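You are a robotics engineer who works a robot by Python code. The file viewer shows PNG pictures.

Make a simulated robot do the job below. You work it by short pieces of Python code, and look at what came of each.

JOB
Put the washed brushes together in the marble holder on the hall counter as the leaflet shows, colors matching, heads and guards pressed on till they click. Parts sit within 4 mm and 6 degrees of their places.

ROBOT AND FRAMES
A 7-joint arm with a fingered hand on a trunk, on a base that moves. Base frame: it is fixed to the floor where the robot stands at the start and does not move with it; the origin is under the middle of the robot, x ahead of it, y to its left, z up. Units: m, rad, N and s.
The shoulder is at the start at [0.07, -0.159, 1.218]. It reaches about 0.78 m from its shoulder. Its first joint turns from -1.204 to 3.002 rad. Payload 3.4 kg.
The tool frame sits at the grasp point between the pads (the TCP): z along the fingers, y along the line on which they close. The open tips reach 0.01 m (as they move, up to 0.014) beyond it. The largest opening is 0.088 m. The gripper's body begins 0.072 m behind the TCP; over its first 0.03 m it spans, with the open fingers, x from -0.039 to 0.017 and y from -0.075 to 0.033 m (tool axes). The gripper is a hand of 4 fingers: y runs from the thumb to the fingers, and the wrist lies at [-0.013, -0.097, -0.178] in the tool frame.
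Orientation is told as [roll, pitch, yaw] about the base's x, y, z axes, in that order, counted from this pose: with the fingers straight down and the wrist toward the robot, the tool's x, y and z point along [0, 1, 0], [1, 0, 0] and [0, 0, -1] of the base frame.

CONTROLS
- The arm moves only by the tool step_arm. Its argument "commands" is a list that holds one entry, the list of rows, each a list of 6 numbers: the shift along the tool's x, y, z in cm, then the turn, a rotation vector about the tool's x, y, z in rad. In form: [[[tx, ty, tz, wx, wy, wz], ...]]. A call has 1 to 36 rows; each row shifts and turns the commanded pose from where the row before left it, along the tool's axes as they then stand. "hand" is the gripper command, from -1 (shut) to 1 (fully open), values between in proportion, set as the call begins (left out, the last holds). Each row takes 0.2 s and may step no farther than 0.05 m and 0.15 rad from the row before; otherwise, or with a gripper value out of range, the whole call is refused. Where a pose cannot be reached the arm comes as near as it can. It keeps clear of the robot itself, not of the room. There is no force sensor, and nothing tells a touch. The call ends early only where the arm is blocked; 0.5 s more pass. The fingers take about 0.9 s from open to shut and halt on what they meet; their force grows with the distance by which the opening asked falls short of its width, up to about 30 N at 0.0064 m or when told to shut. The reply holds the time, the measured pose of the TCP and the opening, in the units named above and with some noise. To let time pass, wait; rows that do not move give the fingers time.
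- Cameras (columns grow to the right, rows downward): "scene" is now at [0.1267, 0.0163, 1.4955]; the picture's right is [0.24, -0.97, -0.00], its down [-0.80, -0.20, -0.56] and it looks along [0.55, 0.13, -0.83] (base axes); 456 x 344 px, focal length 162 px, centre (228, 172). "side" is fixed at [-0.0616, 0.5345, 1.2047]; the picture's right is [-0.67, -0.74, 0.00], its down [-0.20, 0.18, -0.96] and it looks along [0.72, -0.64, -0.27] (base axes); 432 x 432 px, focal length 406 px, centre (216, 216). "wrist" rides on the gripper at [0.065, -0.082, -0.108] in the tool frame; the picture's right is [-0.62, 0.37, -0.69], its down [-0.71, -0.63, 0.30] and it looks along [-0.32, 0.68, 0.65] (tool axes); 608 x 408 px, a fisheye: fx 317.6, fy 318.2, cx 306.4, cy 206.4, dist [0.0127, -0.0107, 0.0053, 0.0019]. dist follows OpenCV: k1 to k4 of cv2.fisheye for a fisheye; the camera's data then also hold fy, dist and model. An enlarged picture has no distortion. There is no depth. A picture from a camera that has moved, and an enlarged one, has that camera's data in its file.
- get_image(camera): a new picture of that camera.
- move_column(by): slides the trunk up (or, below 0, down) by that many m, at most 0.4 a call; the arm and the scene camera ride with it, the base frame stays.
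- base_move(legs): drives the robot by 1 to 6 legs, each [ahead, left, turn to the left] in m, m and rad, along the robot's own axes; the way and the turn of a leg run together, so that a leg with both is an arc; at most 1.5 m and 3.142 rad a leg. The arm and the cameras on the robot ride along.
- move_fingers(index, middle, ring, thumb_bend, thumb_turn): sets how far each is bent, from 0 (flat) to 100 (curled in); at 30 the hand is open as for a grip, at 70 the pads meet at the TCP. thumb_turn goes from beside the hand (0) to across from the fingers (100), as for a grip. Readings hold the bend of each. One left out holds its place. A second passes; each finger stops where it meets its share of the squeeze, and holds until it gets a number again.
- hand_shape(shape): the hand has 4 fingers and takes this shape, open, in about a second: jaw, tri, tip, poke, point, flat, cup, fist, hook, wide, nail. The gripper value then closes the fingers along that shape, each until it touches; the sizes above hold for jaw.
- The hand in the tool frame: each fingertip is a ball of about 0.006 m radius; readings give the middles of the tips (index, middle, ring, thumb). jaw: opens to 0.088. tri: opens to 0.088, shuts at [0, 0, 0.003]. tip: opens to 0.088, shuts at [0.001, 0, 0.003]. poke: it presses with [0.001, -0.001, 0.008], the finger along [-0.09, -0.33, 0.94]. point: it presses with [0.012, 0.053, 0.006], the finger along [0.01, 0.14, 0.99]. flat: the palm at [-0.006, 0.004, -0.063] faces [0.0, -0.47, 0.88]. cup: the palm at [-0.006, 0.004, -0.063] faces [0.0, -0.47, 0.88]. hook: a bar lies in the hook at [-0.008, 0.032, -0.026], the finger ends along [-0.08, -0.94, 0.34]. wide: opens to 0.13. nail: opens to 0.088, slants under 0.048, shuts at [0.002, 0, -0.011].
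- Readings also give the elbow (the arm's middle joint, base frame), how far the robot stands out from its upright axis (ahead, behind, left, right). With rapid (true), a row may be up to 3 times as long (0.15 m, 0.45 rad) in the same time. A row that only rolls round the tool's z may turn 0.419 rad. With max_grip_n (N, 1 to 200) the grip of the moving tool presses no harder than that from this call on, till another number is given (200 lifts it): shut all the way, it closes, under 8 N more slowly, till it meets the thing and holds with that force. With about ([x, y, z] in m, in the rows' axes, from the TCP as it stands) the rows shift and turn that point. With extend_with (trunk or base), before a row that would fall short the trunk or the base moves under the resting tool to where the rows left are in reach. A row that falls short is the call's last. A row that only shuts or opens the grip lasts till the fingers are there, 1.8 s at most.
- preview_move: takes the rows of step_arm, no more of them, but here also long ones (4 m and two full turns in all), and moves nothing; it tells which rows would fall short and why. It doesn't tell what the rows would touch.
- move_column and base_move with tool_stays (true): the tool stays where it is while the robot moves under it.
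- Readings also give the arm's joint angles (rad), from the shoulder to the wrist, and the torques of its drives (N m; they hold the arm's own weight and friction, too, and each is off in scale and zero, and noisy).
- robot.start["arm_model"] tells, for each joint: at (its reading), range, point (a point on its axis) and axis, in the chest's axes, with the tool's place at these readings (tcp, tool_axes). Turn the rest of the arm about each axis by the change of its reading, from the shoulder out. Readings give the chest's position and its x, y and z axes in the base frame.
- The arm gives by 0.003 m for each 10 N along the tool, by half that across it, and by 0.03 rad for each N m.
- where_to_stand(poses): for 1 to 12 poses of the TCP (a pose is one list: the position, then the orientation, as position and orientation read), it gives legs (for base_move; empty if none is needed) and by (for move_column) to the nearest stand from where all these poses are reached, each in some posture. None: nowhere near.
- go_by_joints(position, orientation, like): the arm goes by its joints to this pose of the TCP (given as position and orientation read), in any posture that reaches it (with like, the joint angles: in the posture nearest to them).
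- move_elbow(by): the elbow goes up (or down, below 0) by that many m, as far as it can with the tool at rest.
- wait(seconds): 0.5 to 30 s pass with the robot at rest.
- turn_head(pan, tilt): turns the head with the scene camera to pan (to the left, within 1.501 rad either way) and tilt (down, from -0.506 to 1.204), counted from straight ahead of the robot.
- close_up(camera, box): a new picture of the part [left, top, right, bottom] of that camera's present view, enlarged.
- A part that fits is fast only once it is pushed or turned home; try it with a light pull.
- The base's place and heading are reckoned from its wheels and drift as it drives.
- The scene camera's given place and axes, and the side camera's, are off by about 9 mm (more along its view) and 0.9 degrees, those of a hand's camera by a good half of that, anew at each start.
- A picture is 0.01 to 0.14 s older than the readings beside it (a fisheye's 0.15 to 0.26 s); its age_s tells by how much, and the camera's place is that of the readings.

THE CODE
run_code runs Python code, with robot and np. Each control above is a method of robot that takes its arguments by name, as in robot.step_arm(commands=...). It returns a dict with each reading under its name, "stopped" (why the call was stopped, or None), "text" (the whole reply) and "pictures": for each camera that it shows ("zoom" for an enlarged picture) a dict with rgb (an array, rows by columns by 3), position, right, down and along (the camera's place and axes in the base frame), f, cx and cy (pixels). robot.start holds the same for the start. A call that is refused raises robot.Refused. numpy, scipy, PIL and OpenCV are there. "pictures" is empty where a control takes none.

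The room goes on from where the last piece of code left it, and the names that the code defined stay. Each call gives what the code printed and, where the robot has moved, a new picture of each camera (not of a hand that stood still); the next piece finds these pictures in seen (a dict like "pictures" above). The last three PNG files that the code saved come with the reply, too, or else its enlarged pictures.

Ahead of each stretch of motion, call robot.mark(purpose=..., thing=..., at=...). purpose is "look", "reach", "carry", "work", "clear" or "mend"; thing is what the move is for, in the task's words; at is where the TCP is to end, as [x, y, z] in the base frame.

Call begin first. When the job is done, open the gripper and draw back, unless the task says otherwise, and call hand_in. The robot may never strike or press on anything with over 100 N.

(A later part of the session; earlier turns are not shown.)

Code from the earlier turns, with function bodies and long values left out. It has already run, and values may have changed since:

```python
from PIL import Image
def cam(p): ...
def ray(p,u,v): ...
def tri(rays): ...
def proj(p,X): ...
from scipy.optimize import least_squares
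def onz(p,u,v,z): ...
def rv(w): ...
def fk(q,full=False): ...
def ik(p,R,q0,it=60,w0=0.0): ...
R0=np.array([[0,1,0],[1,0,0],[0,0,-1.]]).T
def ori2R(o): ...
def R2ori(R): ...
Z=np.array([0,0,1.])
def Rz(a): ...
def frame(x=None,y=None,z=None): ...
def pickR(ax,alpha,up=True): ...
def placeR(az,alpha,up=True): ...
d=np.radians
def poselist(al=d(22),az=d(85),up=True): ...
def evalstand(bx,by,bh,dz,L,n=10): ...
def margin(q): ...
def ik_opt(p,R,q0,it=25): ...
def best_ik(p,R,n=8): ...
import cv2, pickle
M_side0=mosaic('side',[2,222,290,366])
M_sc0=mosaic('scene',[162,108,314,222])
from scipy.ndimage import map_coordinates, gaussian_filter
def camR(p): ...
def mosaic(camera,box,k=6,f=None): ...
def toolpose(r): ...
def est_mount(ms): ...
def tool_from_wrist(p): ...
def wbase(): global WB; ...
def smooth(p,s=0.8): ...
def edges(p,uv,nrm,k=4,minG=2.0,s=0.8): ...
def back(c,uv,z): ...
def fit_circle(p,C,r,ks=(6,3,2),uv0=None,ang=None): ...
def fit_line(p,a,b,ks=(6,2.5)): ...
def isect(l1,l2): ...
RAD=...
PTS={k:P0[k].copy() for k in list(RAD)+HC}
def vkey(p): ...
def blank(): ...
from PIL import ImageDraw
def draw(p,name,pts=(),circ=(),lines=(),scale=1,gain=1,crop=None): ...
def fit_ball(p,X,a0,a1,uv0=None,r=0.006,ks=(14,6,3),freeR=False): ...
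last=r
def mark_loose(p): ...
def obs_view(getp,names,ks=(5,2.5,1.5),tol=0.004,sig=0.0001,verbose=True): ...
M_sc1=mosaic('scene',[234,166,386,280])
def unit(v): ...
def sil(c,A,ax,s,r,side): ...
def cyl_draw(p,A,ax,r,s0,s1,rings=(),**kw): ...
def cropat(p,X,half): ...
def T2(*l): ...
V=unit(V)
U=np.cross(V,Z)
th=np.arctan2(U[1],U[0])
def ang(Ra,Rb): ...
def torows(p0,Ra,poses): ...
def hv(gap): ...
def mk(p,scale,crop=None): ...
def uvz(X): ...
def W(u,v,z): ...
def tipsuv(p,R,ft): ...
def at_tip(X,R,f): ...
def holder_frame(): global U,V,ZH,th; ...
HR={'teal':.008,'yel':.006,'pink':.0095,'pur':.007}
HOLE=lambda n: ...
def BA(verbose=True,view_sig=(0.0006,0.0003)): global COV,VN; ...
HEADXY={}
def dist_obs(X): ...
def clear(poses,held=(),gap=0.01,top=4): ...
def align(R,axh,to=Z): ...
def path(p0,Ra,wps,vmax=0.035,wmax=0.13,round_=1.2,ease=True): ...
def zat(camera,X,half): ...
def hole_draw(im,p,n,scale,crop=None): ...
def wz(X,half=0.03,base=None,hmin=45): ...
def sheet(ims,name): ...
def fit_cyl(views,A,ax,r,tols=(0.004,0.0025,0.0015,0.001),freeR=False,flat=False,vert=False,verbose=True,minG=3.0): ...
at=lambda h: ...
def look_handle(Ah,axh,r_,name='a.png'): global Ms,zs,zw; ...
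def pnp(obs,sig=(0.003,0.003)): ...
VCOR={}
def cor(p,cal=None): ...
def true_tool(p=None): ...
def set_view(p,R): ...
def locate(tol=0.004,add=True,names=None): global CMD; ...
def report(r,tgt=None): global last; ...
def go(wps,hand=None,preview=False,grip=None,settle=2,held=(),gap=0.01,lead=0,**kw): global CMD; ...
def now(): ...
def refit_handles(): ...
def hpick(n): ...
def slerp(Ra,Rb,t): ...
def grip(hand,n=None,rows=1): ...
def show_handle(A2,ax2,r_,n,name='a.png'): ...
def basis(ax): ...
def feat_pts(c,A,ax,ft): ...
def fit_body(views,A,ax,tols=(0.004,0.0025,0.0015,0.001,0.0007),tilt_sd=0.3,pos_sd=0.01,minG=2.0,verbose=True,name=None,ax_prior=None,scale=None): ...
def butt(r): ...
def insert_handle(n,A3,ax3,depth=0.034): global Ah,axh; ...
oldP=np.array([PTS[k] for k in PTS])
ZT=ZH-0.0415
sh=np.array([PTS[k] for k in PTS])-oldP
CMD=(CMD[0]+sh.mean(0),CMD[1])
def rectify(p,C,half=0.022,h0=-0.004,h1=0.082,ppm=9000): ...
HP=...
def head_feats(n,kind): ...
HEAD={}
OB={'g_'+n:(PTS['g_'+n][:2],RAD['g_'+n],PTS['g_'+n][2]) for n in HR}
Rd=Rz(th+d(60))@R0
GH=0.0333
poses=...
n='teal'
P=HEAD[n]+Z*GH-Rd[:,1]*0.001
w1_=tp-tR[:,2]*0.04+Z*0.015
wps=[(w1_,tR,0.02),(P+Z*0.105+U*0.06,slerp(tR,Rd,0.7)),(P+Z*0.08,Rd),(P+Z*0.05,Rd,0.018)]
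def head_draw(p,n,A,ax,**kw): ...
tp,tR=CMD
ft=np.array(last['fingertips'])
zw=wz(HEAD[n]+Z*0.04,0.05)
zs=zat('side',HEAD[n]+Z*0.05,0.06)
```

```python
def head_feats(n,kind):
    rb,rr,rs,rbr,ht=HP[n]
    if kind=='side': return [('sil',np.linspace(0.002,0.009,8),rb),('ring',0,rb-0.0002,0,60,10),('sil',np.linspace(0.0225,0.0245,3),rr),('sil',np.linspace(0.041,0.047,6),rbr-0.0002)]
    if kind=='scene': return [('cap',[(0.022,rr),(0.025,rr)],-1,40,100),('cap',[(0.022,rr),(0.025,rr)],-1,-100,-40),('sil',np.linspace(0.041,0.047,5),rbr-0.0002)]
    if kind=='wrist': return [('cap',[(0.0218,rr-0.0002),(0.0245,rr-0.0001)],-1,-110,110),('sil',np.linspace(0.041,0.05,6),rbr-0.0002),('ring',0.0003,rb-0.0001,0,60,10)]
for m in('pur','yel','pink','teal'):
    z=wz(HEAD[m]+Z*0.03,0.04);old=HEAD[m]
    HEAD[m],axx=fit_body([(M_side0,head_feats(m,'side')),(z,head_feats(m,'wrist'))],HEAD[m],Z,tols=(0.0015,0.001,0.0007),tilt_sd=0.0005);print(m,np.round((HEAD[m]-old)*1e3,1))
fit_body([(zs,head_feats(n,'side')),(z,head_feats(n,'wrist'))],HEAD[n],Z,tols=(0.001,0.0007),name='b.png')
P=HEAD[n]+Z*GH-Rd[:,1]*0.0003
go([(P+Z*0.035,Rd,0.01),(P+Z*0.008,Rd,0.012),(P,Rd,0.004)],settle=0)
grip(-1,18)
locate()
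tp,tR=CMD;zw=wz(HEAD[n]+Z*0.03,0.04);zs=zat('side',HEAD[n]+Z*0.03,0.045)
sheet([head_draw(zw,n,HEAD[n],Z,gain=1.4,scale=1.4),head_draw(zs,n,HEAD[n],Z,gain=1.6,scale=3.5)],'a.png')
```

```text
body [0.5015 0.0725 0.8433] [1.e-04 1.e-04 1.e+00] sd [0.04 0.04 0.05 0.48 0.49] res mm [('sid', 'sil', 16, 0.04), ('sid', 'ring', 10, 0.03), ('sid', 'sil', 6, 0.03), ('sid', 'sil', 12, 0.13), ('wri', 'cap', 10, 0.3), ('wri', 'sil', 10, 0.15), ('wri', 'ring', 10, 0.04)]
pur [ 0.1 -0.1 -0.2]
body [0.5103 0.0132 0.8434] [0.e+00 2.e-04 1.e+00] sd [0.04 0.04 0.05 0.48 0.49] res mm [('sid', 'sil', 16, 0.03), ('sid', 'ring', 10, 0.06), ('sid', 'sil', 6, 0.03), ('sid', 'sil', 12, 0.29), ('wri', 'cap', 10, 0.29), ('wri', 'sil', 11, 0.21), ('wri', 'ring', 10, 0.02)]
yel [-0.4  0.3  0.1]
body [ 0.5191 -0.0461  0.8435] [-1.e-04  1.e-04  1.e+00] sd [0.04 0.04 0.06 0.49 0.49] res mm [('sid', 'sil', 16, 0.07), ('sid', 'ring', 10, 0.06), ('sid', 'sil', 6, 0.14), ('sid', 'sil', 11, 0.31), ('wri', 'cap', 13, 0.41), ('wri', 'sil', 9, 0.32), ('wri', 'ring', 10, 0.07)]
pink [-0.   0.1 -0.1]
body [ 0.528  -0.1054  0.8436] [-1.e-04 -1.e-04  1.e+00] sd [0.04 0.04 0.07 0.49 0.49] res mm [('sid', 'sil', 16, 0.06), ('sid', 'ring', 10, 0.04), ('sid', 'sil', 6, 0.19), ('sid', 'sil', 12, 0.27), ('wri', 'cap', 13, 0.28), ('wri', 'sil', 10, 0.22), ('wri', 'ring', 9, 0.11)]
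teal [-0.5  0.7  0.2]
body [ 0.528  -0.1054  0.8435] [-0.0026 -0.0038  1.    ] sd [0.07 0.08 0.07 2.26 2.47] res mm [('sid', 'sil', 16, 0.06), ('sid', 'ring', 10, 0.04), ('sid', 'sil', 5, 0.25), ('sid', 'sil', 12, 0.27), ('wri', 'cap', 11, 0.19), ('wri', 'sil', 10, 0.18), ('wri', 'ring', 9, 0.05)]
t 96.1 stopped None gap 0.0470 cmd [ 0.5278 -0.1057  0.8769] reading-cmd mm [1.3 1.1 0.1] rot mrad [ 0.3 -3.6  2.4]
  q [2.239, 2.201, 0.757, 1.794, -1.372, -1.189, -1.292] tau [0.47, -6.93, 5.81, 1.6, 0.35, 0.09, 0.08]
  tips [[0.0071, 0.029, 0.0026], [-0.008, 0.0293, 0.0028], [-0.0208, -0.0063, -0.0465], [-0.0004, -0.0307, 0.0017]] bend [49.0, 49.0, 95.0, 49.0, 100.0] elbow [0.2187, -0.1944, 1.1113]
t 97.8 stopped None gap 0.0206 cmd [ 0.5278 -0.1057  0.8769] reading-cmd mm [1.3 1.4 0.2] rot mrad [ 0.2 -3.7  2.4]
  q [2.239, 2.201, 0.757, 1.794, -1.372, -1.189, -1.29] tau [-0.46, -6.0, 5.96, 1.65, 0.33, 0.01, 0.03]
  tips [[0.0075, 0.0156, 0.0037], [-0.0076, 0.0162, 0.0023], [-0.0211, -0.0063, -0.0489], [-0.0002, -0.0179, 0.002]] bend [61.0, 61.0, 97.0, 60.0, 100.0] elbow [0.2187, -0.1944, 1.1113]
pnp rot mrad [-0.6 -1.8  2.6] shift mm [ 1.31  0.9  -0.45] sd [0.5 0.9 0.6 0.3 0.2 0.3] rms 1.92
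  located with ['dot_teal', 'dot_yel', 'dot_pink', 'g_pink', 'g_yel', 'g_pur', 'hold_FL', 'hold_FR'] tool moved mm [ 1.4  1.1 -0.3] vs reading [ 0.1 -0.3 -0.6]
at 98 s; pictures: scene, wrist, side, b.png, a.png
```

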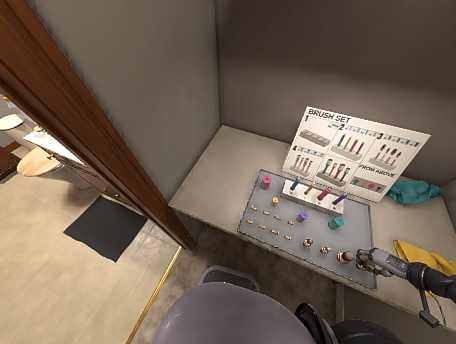

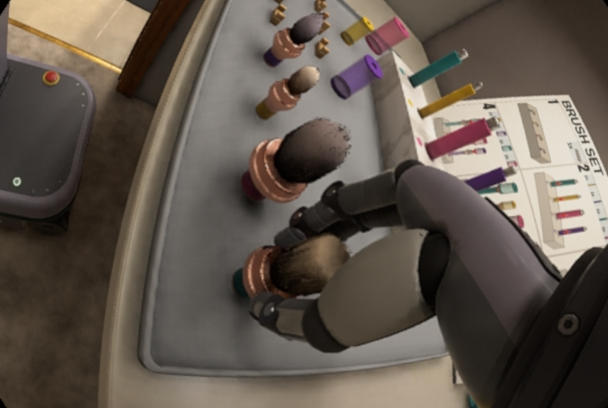

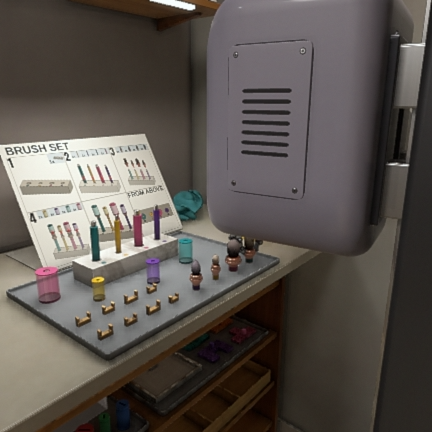

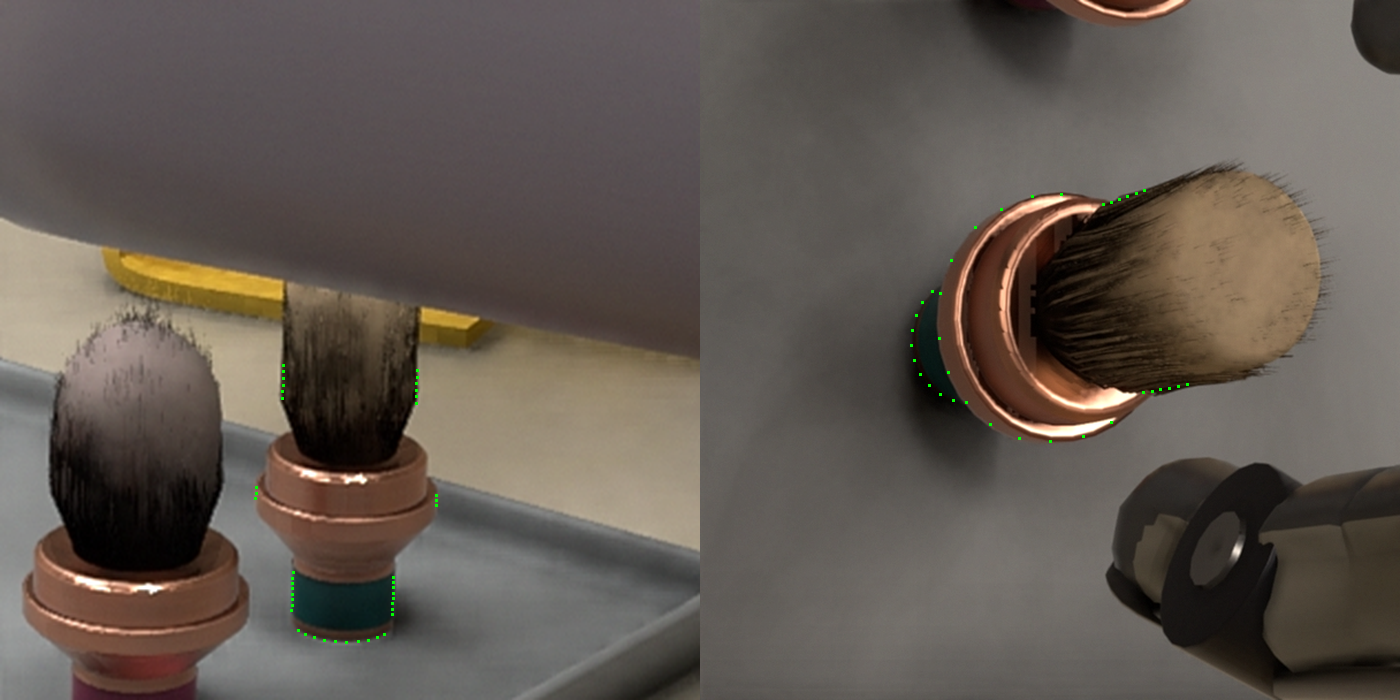

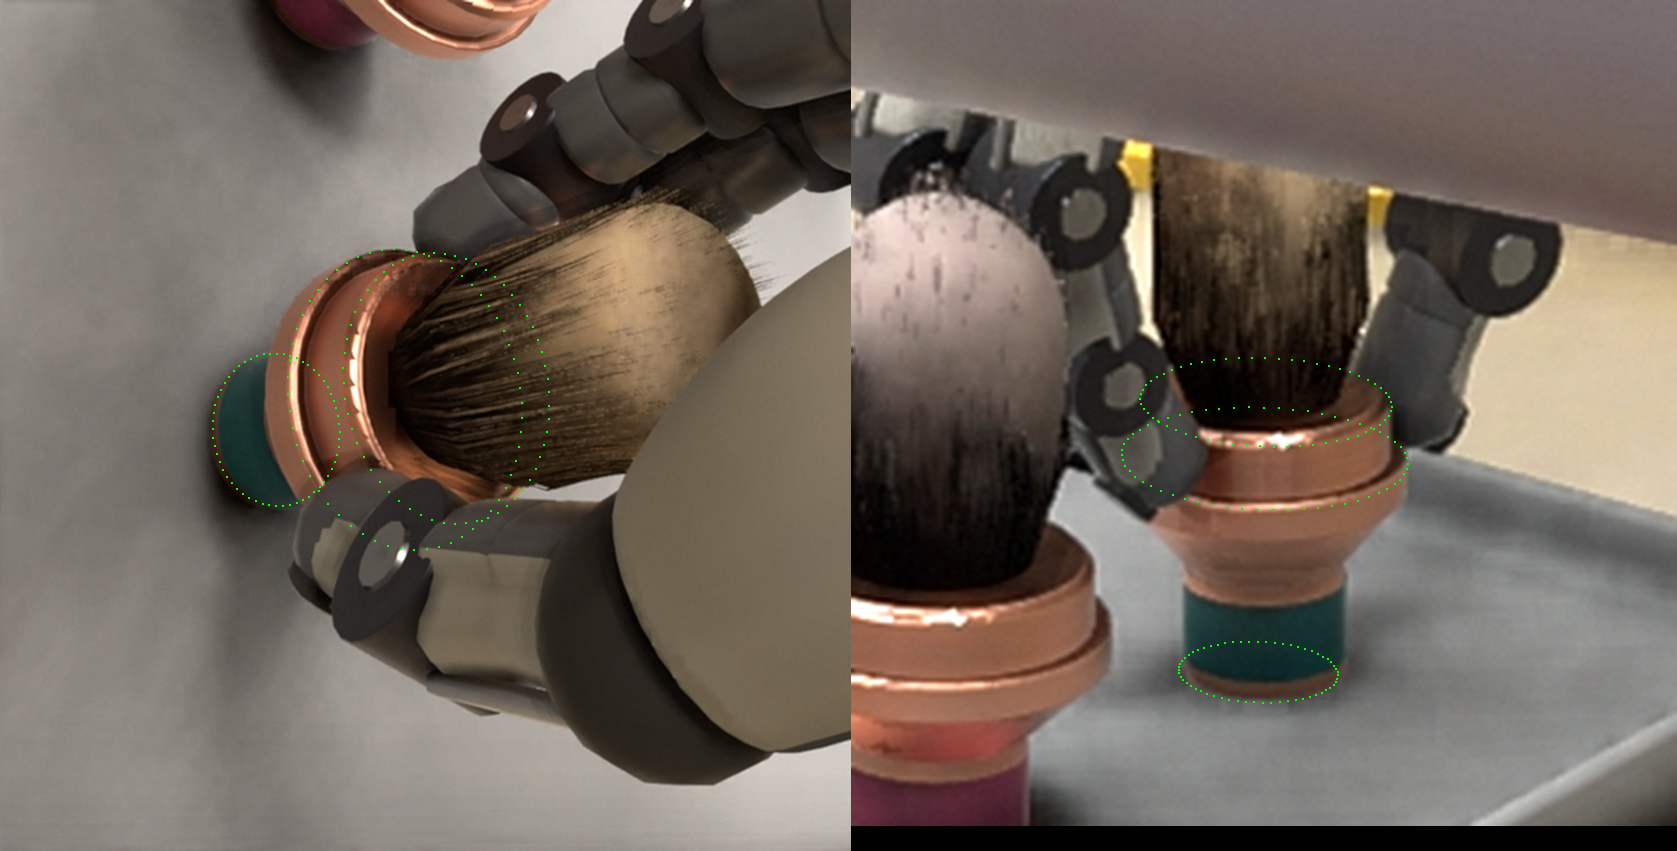

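```python
def held_feats(n,kind):
    rb,rr,rs,rbr,ht=HP[n]
    if kind=='side': return [('sil',np.linspace(0.002,0.009,8),rb),('ring',0,rb-0.0002,0,60,10),('sil',np.linspace(0.043,0.05,6),rbr-0.0002)]
    if kind=='wrist': return [('cap',[(0.0218,rr-0.0002),(0.0245,rr-0.0001)],-1,-25,85),('ring',0.0003,rb-0.0001,0,65,14),('ring',0.0313,rs-0.0001,0,0.1,2)][:2]
A3,ax3=fit_body([(zs,held_feats(n,'side')),(zw,held_feats(n,'wrist'))],HEAD[n],Z,tols=(0.0015,0.001,0.0007),name='b.png')
Ah=(A3-tp)@tR;axh=ax3@tR;print('in hand',np.round(Ah,4),np.round(axh,4))
PIN={}
def measure_handles(names,name=None,scene=True):
    ims=[]
    for m in names:
        H=HOLE(m);z1=zat('side',H+Z*0.045,0.05);z2=zat('scene',H+Z*0.045,0.045) if scene else None;r_=HR[m]
        A,ax=fit_body([(z1,[('sil',np.linspace(0.04,0.1,24),r_),('ring',0.1032,r_-0.0002,0,60,10)]),(z2,[('sil',np.linspace(0.045,0.098,20),r_)])],H-Z*0.0335,Z,tols=(0.003,0.002,0.001),tilt_sd=0.05,pos_sd=0.0007,verbose=False)
        PIN[m]=(A+ax*0.1035,ax);print(m,'shoulder - hole mm',np.round((PIN[m][0]-H)*1e3,1),'butt',np.round((A-H)*1e3,1),'tilt',round(np.degrees(np.arccos(ax[2])),1))
        ims.append(cyl_draw(z1,A,ax,r_,0.035,0.1035,rings=[(0.1035,r_),(0.1155,r_-0.004)],gain=1.3,scale=2.5,crop=[90,0,230,300]))
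        if scene: ims.append(cyl_draw(z2,A,ax,r_,0.035,0.1035,rings=[(0.1035,r_),(0.1155,r_-0.004)],gain=1.2,scale=2.5))
    if name: sheet(ims,name)
measure_handles(['teal','yel','pink','pur'],'a.png')
```

```text
body [ 0.5276 -0.1059  0.8441] [4.000e-04 5.160e-02 9.987e-01] sd [0.1  0.08 0.08 4.07 5.46] res mm [('sid', 'sil', 16, 0.06), ('sid', 'ring', 10, 0.17), ('sid', 'sil', 12, 0.19), ('wri', 'cap', 8, 0.37), ('wri', 'ring', 14, 0.31)]
in hand [ 0.0011 -0.0018  0.0324] [ 0.0165  0.0484 -0.9987]
teal shoulder - hole mm [ 1.8 -0.8 69.9] butt [  1.1   0.2 -33.6] tilt 0.7
yel shoulder - hole mm [ 3.3 -1.6 69.9] butt [  0.7  -0.4 -33.5] tilt 1.6
pink shoulder - hole mm [ 3.4 -1.2 69.6] butt [  0.9   0.  -33.8] tilt 1.6
pur shoulder - hole mm [ 3.9 -2.8 69.5] butt [  0.4  -0.7 -34. ] tilt 2.2
at 98 s; pictures: b.png, a.png
```

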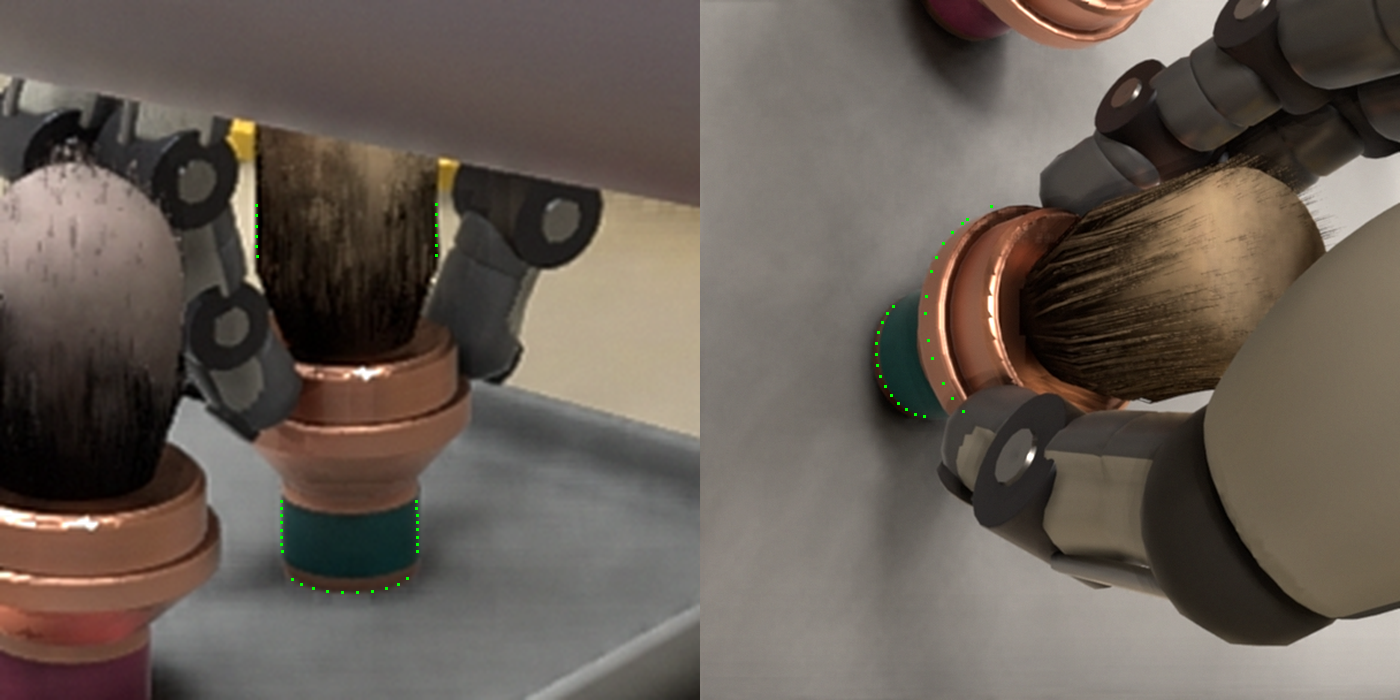

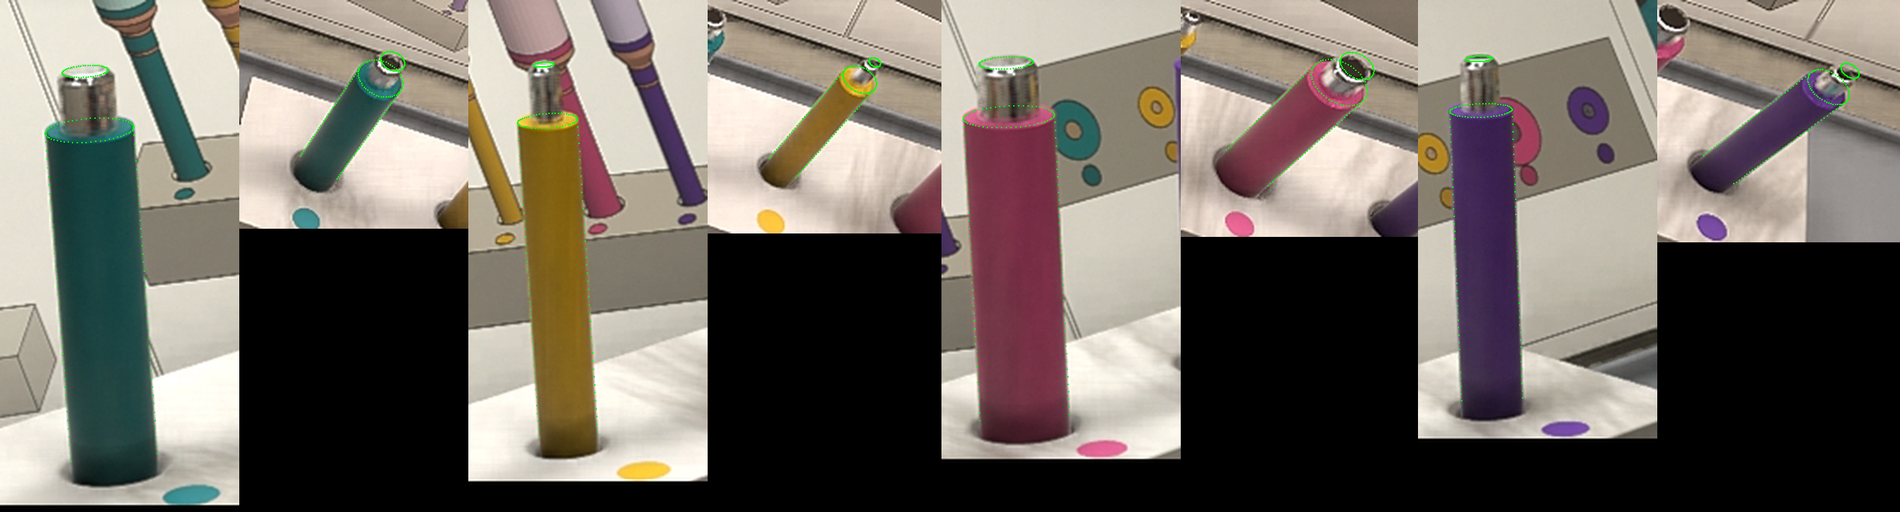

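```python
OB.pop('h_teal')
Rp=align(Rd,axh);H=HOLE(n);pre=H+Z*(0.082+0.010)-Rp@Ah
held=[(Ah+axh*0.008,0.009),(Ah+axh*0.024,0.0155)]
tp,tR=CMD
wps=[(tp+Z*0.012,tR,0.008),(tp+Z*0.10,tR,0.03),(pre+Z*0.03-U*0.03-V*0.05,Rp),(pre+Z*0.02,Rp,0.025),(pre,Rp,0.008)]
go(wps,preview=True,held=held,gap=0.02)
robot.mark(purpose='carry',thing='teal brush head',at=list(pre-Z*0.022))
go(wps);locate()
tp,tR=CMD;A2=tp+tR@Ah;ax2=tR@axh
zs=zat('side',A2-Z*0.01,0.07);zw=wz(A2-Z*0.005,0.055)
def pair(n,name='a.png',first=True):
    r_=HR[n];H=HOLE(n)
    B,bx=fit_body([(zs,[('sil',np.linspace(0.05,0.1,20),r_),('ring',0.1032,r_-0.0002,0,60,10)]),(zw,[('sil',np.linspace(0.055,0.098,20),r_)])],H-Z*0.0335,Z,tols=(0.003,0.002,0.001,0.0007),tilt_sd=0.05,pos_sd=0.0007)
    A3,ax3=fit_body([(zs,held_feats(n,'side')),(zw,held_feats(n,'wrist'))],A2,ax2,tols=(0.002,0.0015,0.001,0.0007),tilt_sd=0.03)
    T=B+bx*0.1155;print('pin top - hole',np.round((T-H)*1e3,1),'head foot - pin top',np.round((A3-T)*1e3,1),'head tilt',np.round(np.degrees(ax3[:2]),1),'handle tilt',np.round(np.degrees(bx[:2]),1))
    rb,rr,rs,rbr,ht=HP[n];ims=[]
    for p,sc in((zw,1.5),(zs,2.2)):
        c=cor(p);ls=[tuple(sil(c,B,bx,np.array([0.04,0.1035]),r_,sd)[0]) for sd in(1,-1)]+[tuple(sil(c,A3,ax3,np.array([0.04,0.052]),rbr,sd)[0]) for sd in(1,-1)]
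        ims.append(draw(p,None,lines=ls,circ=[(B+bx*0.1035,r_,bx),(A3,rb,ax3),(A3+ax3*0.0218,rr,ax3)],gain=1.3,scale=sc))
    sheet(ims,name);return A3,ax3,T,bx
A3,ax3,T,bx=pair(n)
```

```text
clearance: [(('held0', 'tray'), 3, 0), (('i_pip', 'h_pink'), 5, 0), (('held0', 's_teal'), 8, 18), (('i_dip', 'h_pink'), 11, 0)]
21 every row is in reach
t 102.8 stopped None gap 0.0194 cmd [0.6764 0.1938 1.0099] reading-cmd mm [1.5 0.2 0.3] rot mrad [-0.5 -0.  -5.2]
  q [2.073, 1.018, 0.808, 1.761, -1.004, -0.572, -0.527] tau [9.86, -2.74, 6.33, -1.16, 0.13, 0.4, 0.08]
  tips [[0.0071, 0.0156, 0.0032], [-0.0071, 0.0153, 0.0039], [-0.0209, -0.0028, -0.0552], [-0.0002, -0.0179, 0.002]] bend [62.0, 61.0, 100.0, 60.0, 100.0] elbow [0.4591, -0.1053, 1.2813]
pnp rot mrad [-0.4 -0.5 -3.9] shift mm [ 1.79 -0.39 -0.52] sd [1.4 1.7 0.5 0.4 0.3 0.2] rms 0.29
  located with ['dot_teal', 'dot_yel', 'g_pink', 'g_yel', 'g_pur', 'hold_FL'] tool moved mm [ 2.1 -0.8 -0.5] vs reading [ 0.5 -0.9 -0.8]
body [0.6758 0.1945 0.8526] [-7.2e-03 -9.0e-04  1.0e+00] sd [0.21 0.12 0.08 2.62 1.57] res mm [('sid', 'sil', 40, 0.06), ('sid', 'ring', 9, 0.08), ('wri', 'sil', 39, 0.06)]
body [0.6749 0.1941 0.9771] [ 0.066  -0.0253  0.9975] sd [0.1  0.06 0.07 3.95 3.07] res mm [('sid', 'sil', 16, 0.09), ('sid', 'ring', 9, 0.08), ('sid', 'sil', 12, 0.24), ('wri', 'cap', 10, 0.11), ('wri', 'ring', 13, 0.18)]
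pin top - hole [ 0.1  0.2 82.7] head foot - pin top [-0.1 -0.3  9. ] head tilt [ 3.8 -1.4] handle tilt [-0.4 -0.1]
at 103 s; pictures: scene, wrist, side, a.png
```

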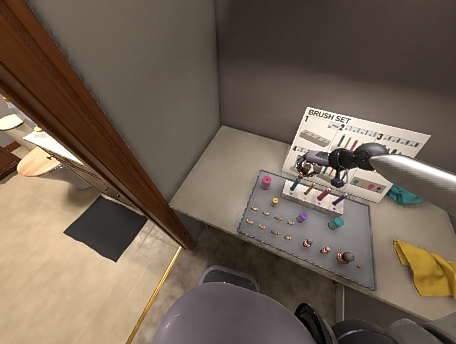

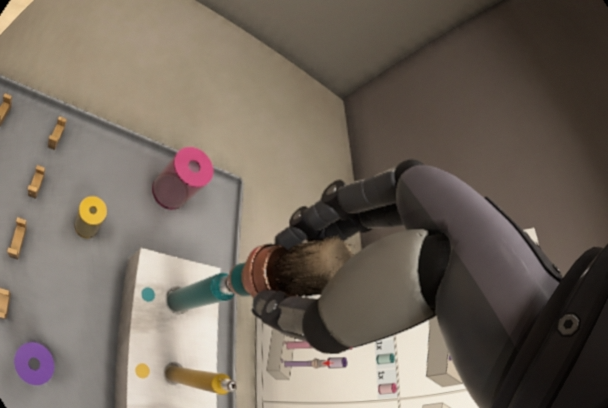

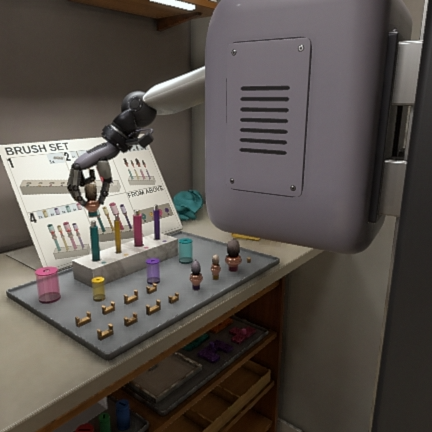

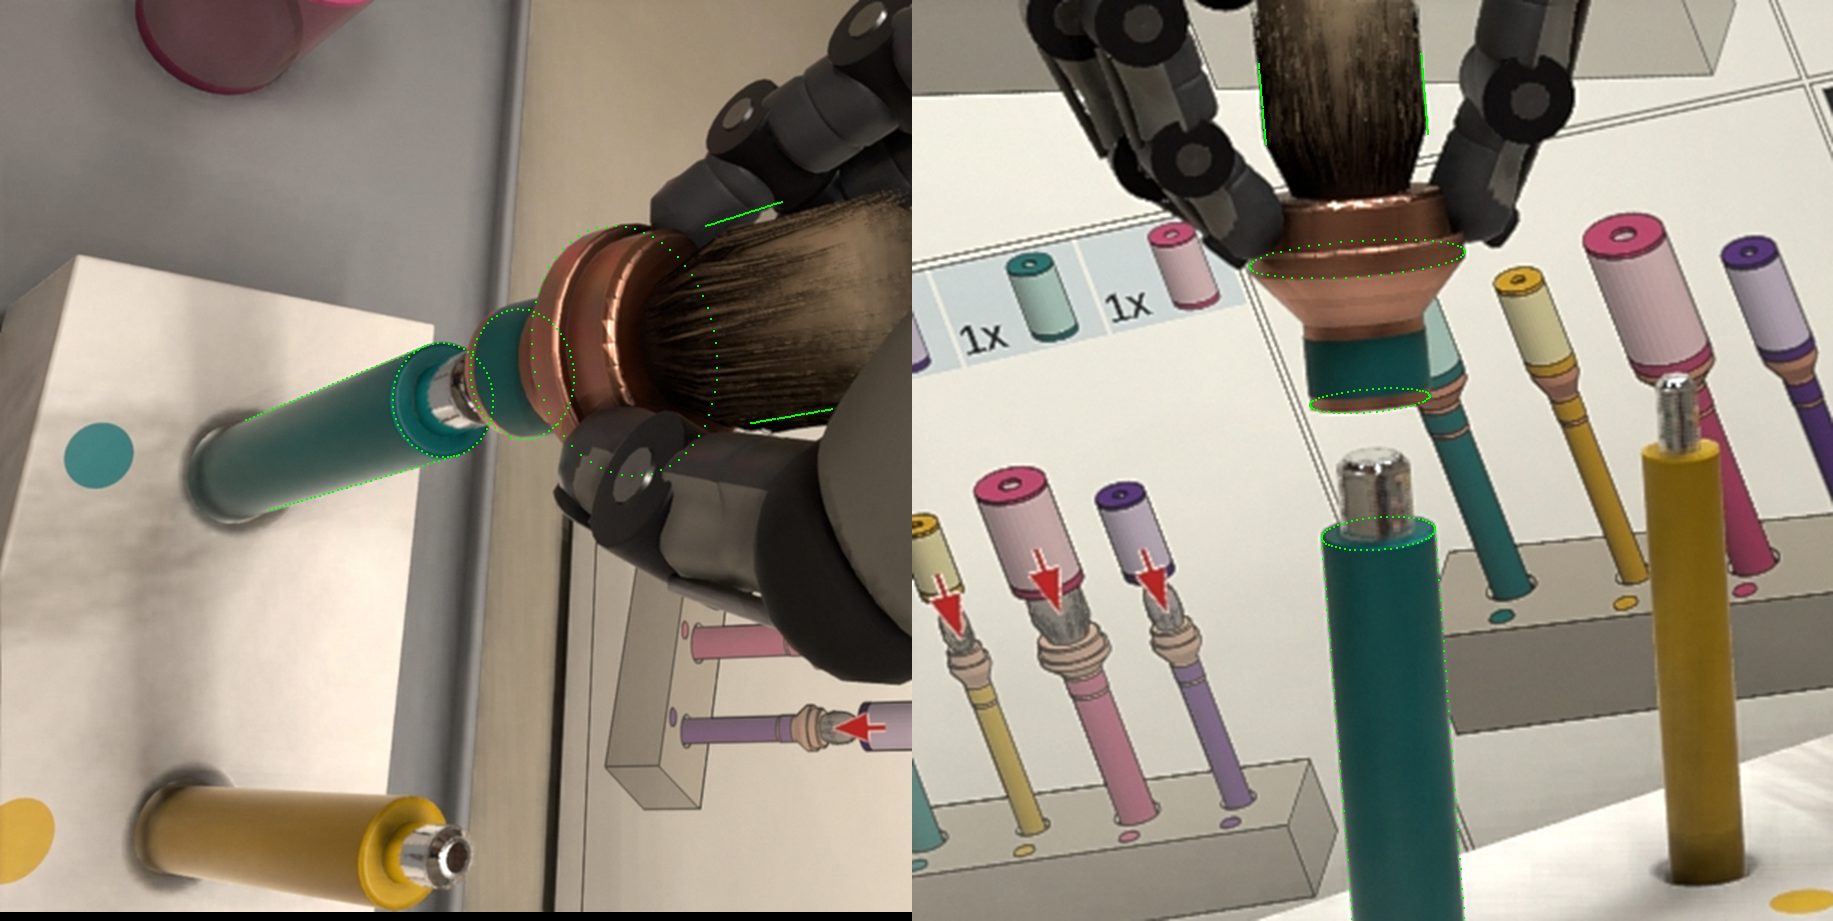

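```python
def edges(p,uv,nrm,k=4,minG=2.0,s=0.8,outer=False):
    sm=smooth(p,s);t=np.arange(-k,k+0.01,0.25)
    xs=uv[:,0,None]+nrm[:,0,None]*t-0.5;ys=uv[:,1,None]+nrm[:,1,None]*t-0.5
    pr=np.stack([map_coordinates(c,[ys,xs],order=1,mode='nearest') for c in sm],-1)
    g=np.linalg.norm(pr[:,4:]-pr[:,:-4],axis=-1);tt=t[2:-2]
    g2=g*np.exp(-0.5*(tt/(1.5*k))**2);im=g2.argmax(1)
    if outer:
        pk=np.zeros_like(g,bool);pk[:,1:-1]=(g[:,1:-1]>=g[:,:-2])&(g[:,1:-1]>=g[:,2:])&(g[:,1:-1]>np.maximum(2.5,0.3*g.max(1))[:,None])
        im=np.where(pk.any(1),len(tt)-1-pk[:,::-1].argmax(1),im)
    i=np.clip(im,2,len(tt)-3);a=np.arange(len(i))
    wv=np.stack([g[a,i+j] for j in range(-2,3)],1);wv=wv-wv.min(1,keepdims=True)+1e-6
    to=tt[i]+0.25*(wv@np.arange(-2,3))/wv.sum(1)
    H,W_=sm[0].shape
    ok=(g[a,i]>minG)&(im>0)&(im<len(tt)-1)&(uv[:,0]>k+1)&(uv[:,1]>k+1)&(uv[:,0]<W_-k-1)&(uv[:,1]<H-k-1)
    return uv+nrm*to[:,None],ok
def fit_body(views,A,ax,tols=(0.004,0.0025,0.0015,0.001,0.0007),tilt_sd=0.3,pos_sd=0.01,minG=2.0,verbose=True,name=None,ax_prior=None,scale=None):
    A=np.array(A,float);ax=unit(ax);A0=A.copy();ax0=ax.copy() if ax_prior is None else np.array(ax_prior,float)
    views=[v for v in views if v[0] is not None]
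    for tol in tols:
        D=[]
        for p,fts in views:
            smooth(p);c=cor(p)
            for ft in fts:
                outer=ft[0].endswith('O');ft=(ft[0].rstrip('O'),)+tuple(ft[1:])
                X,n=feat_pts(c,A,ax,ft);uv=np.atleast_2d(proj(c,X));mm=((X.mean(0)-c['position'])@c['along'])/p['f']
                if outer: n=n*np.sign(np.sum(n*(uv-np.atleast_2d(proj(c,A+np.outer((X-A)@ax,ax)))),1))[:,None]
                e,ok=edges(p,uv,n,max(2.5,tol/mm),minG=minG*min(1,mm/0.0003)**0.5,s=0.8 if mm>0.0002 else 1.3,outer=outer)
                if ok.sum()>1: D.append((c,X[ok]-A,e[ok],n[ok],max(0.5,max(0.00015,tol/6)/mm),mm,ft[0],p))
        e1,e2=basis(ax)
        def res(x,split=False):
            R=rv(x[3]*e1+x[4]*e2);o=[np.sum((np.atleast_2d(proj(c,A+x[:3]+L@R.T))-e)*n,1)/sg for c,L,e,n,sg,mm,k,p in D]
            if split: return o
            o=np.concatenate(o);o=o/(1+o**2/4)**0.3
            return np.r_[o,(A+x[:3]-A0)/pos_sd,(R@ax-ax0)/tilt_sd]
        s_=least_squares(res,np.zeros(5),x_scale=[1e-3]*3+[1e-2]*2);sp=res(s_.x,True);A=A+s_.x[:3];ax=rv(s_.x[3]*e1+s_.x[4]*e2)@ax
    if verbose:
        sd_=np.sqrt(np.diag(np.linalg.inv(s_.jac.T@s_.jac)))
        print('body',np.round(A,4),np.round(ax,4),'sd',np.round(sd_*1e3,2),'res mm',[(dd[0]['cam'][:3],dd[6],len(o),round(float(np.median(np.abs(o))*dd[4]*dd[5]*1e3),2)) for o,dd in zip(sp,D)])
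    if name:
        ims=[]
        for p,fts in views:
            c=cor(p);sc=scale or 800/max(p['rgb'].shape[:2]);im=draw(p,None,scale=sc,gain=1.35);Dr=ImageDraw.Draw(im)
            for ft in fts:
                for u,v in np.atleast_2d(proj(c,feat_pts(c,A,ax,(ft[0].rstrip('O'),)+tuple(ft[1:]))[0]))*sc: Dr.rectangle([u-1,v-1,u+1,v+1],fill=(0,255,0))
            ims.append(im)
        sheet(ims,name)
    return A,ax
def held_feats(n,kind):
    rb,rr,rs,rbr,ht=HP[n]
    if kind=='side': return [('sil',np.linspace(0.002,0.009,8),rb),('ring',0,rb-0.0002,0,60,10),('sil',np.linspace(0.043,0.05,6),rbr-0.0002)]
    if kind=='wrist': return [('capO',[(0.0218,rr-0.0002),(0.0245,rr-0.0001)],-1,-25,75),('capO',[(0.0002,rb-0.0001),(0.002,rb)],-1,-70,70)]
zw2=wz(A2+Z*0.015,0.032)
A3,ax3=fit_body([(zs,held_feats(n,'side')),(zw2,held_feats(n,'wrist'))],A3,Z,tols=(0.0015,0.001,0.0007,0.0005),tilt_sd=0.05,name='a.png')
print('head foot - pin top',np.round((A3-T)*1e3,1),'head tilt',np.round(np.degrees(ax3[:2]),1))
```

```text
body [0.6739 0.1943 0.9778] [-0.0335  0.0268  0.9991] sd [0.09 0.06 0.08 4.34 3.28] res mm [('sid', 'sil', 16, 0.18), ('sid', 'ring', 10, 0.28), ('sid', 'sil', 12, 0.18), ('wri', 'cap', 8, 0.19), ('wri', 'cap', 11, 0.17)]
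head foot - pin top [-1.  -0.1  9.7] head tilt [-1.9  1.5]
at 103 s; pictures: a.png
```

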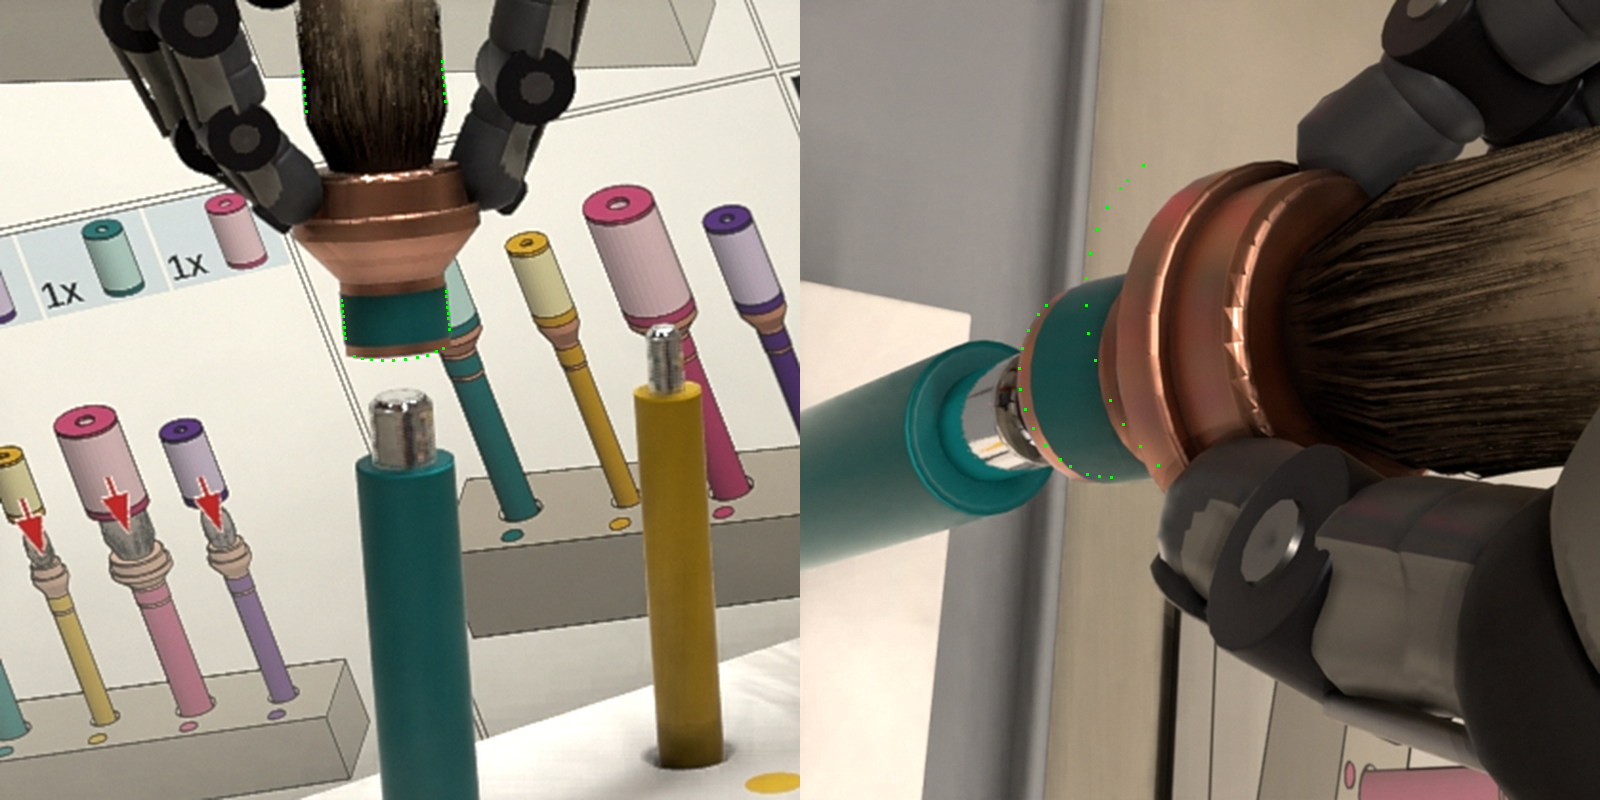

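```python
def held_feats(n,kind):
    rb,rr,rs,rbr,ht=HP[n]
    if kind=='side': return [('sil',np.linspace(0.002,0.009,8),rb),('ring',0,rb-0.0002,0,60,10),('sil',np.linspace(0.043,0.05,6),rbr-0.0002),('ring',0.0315,rs-0.0003,0,30,6)][:3]
    if kind=='wrist': return [('cap',[(0.0218,rr-0.0002),(0.0245,rr-0.0001)],-1,35,105),('capO',[(0.0002,rb-0.0001),(0.002,rb)],-1,-70,70),('sil',np.linspace(0.043,0.052,6),rbr,(-1,))]
A3,ax3=fit_body([(zs,held_feats(n,'side')),(zw2,held_feats(n,'wrist'))],np.array([0.6749,0.1941,0.9771]),[0.066,-0.0253,0.9975],tols=(0.0015,0.001,0.0007,0.0005),tilt_sd=0.05,name='a.png')
print('head foot - pin top',np.round((A3-T)*1e3,1),'head tilt',np.round(np.degrees(ax3[:2]),1))
```

```text
body [0.6735 0.1945 0.9768] [ 0.1243 -0.048   0.9911] sd [0.07 0.05 0.06 2.7  1.74] res mm [('sid', 'sil', 16, 0.2), ('sid', 'ring', 10, 0.13), ('sid', 'sil', 12, 0.27), ('wri', 'cap', 14, 0.1), ('wri', 'cap', 14, 0.14), ('wri', 'sil', 6, 0.06)]
head foot - pin top [-1.4  0.1  8.7] head tilt [ 7.1 -2.8]
at 103 s; pictures: a.png
```

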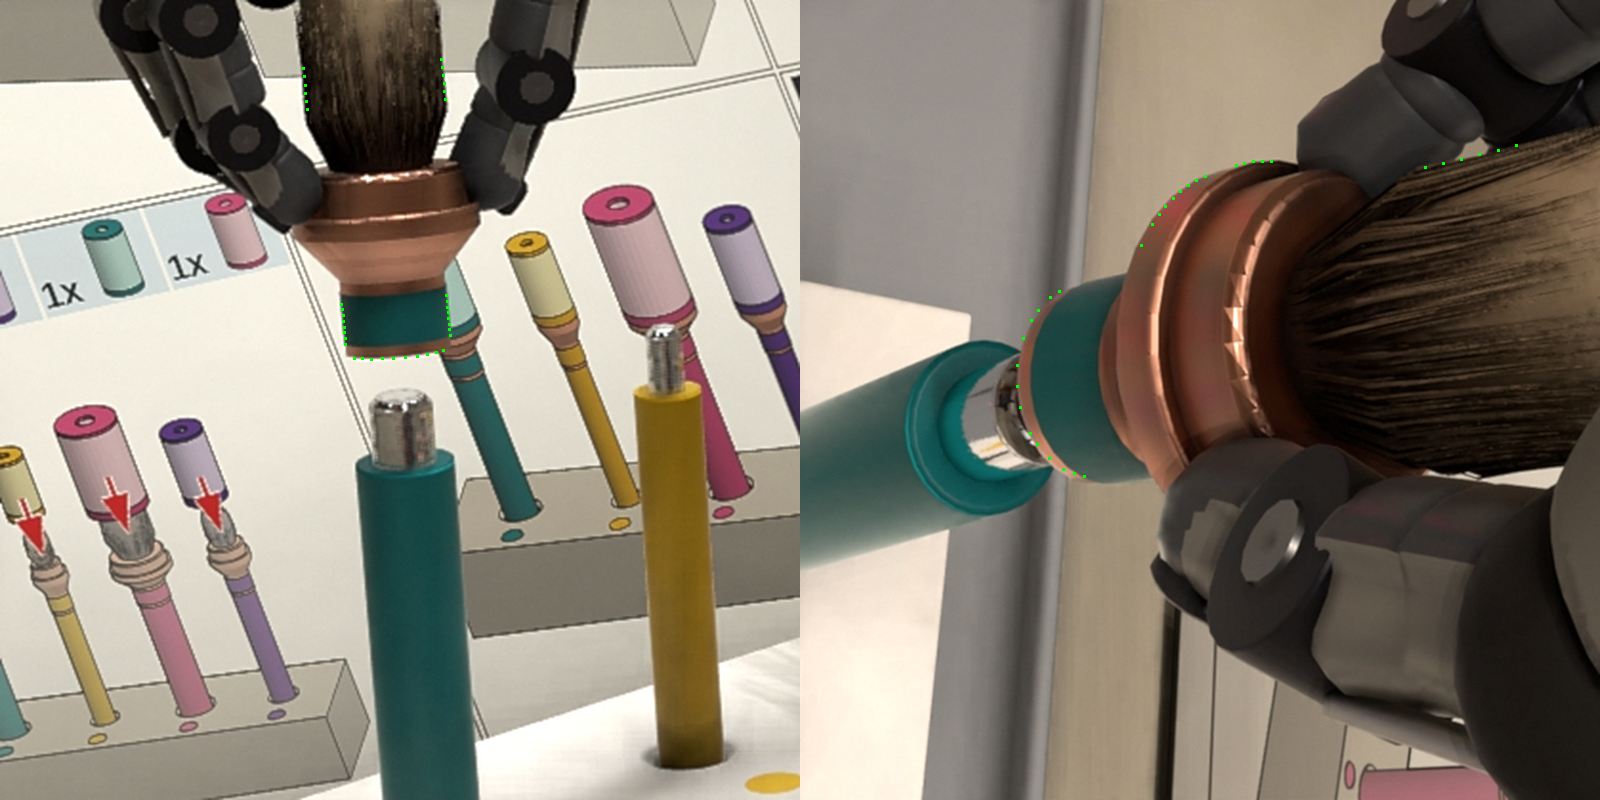

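```python
rb,rr,rs,rbr,ht=HP[n];cr=cropat(zs,A3+ax3*0.02,0.028)
sheet([draw(zs,None,crop=cr,scale=5.5,gain=1.5),draw(zs,None,crop=cr,scale=5.5,gain=1.5,circ=[(A3,rb,ax3),(A3+ax3*0.0105,rb,ax3),(A3+ax3*0.025,rr,ax3),(A3+ax3*0.0315,rs,ax3)])],'a.png')
draw(zw2,'b.png',scale=1.6,gain=1.4,circ=[(A3,rb,ax3),(A3+ax3*0.0105,rb,ax3),(A3+ax3*0.025,rr,ax3),(A3+ax3*0.0315,rs,ax3)])
```

```text
at 103 s; pictures: a.png, b.png
```

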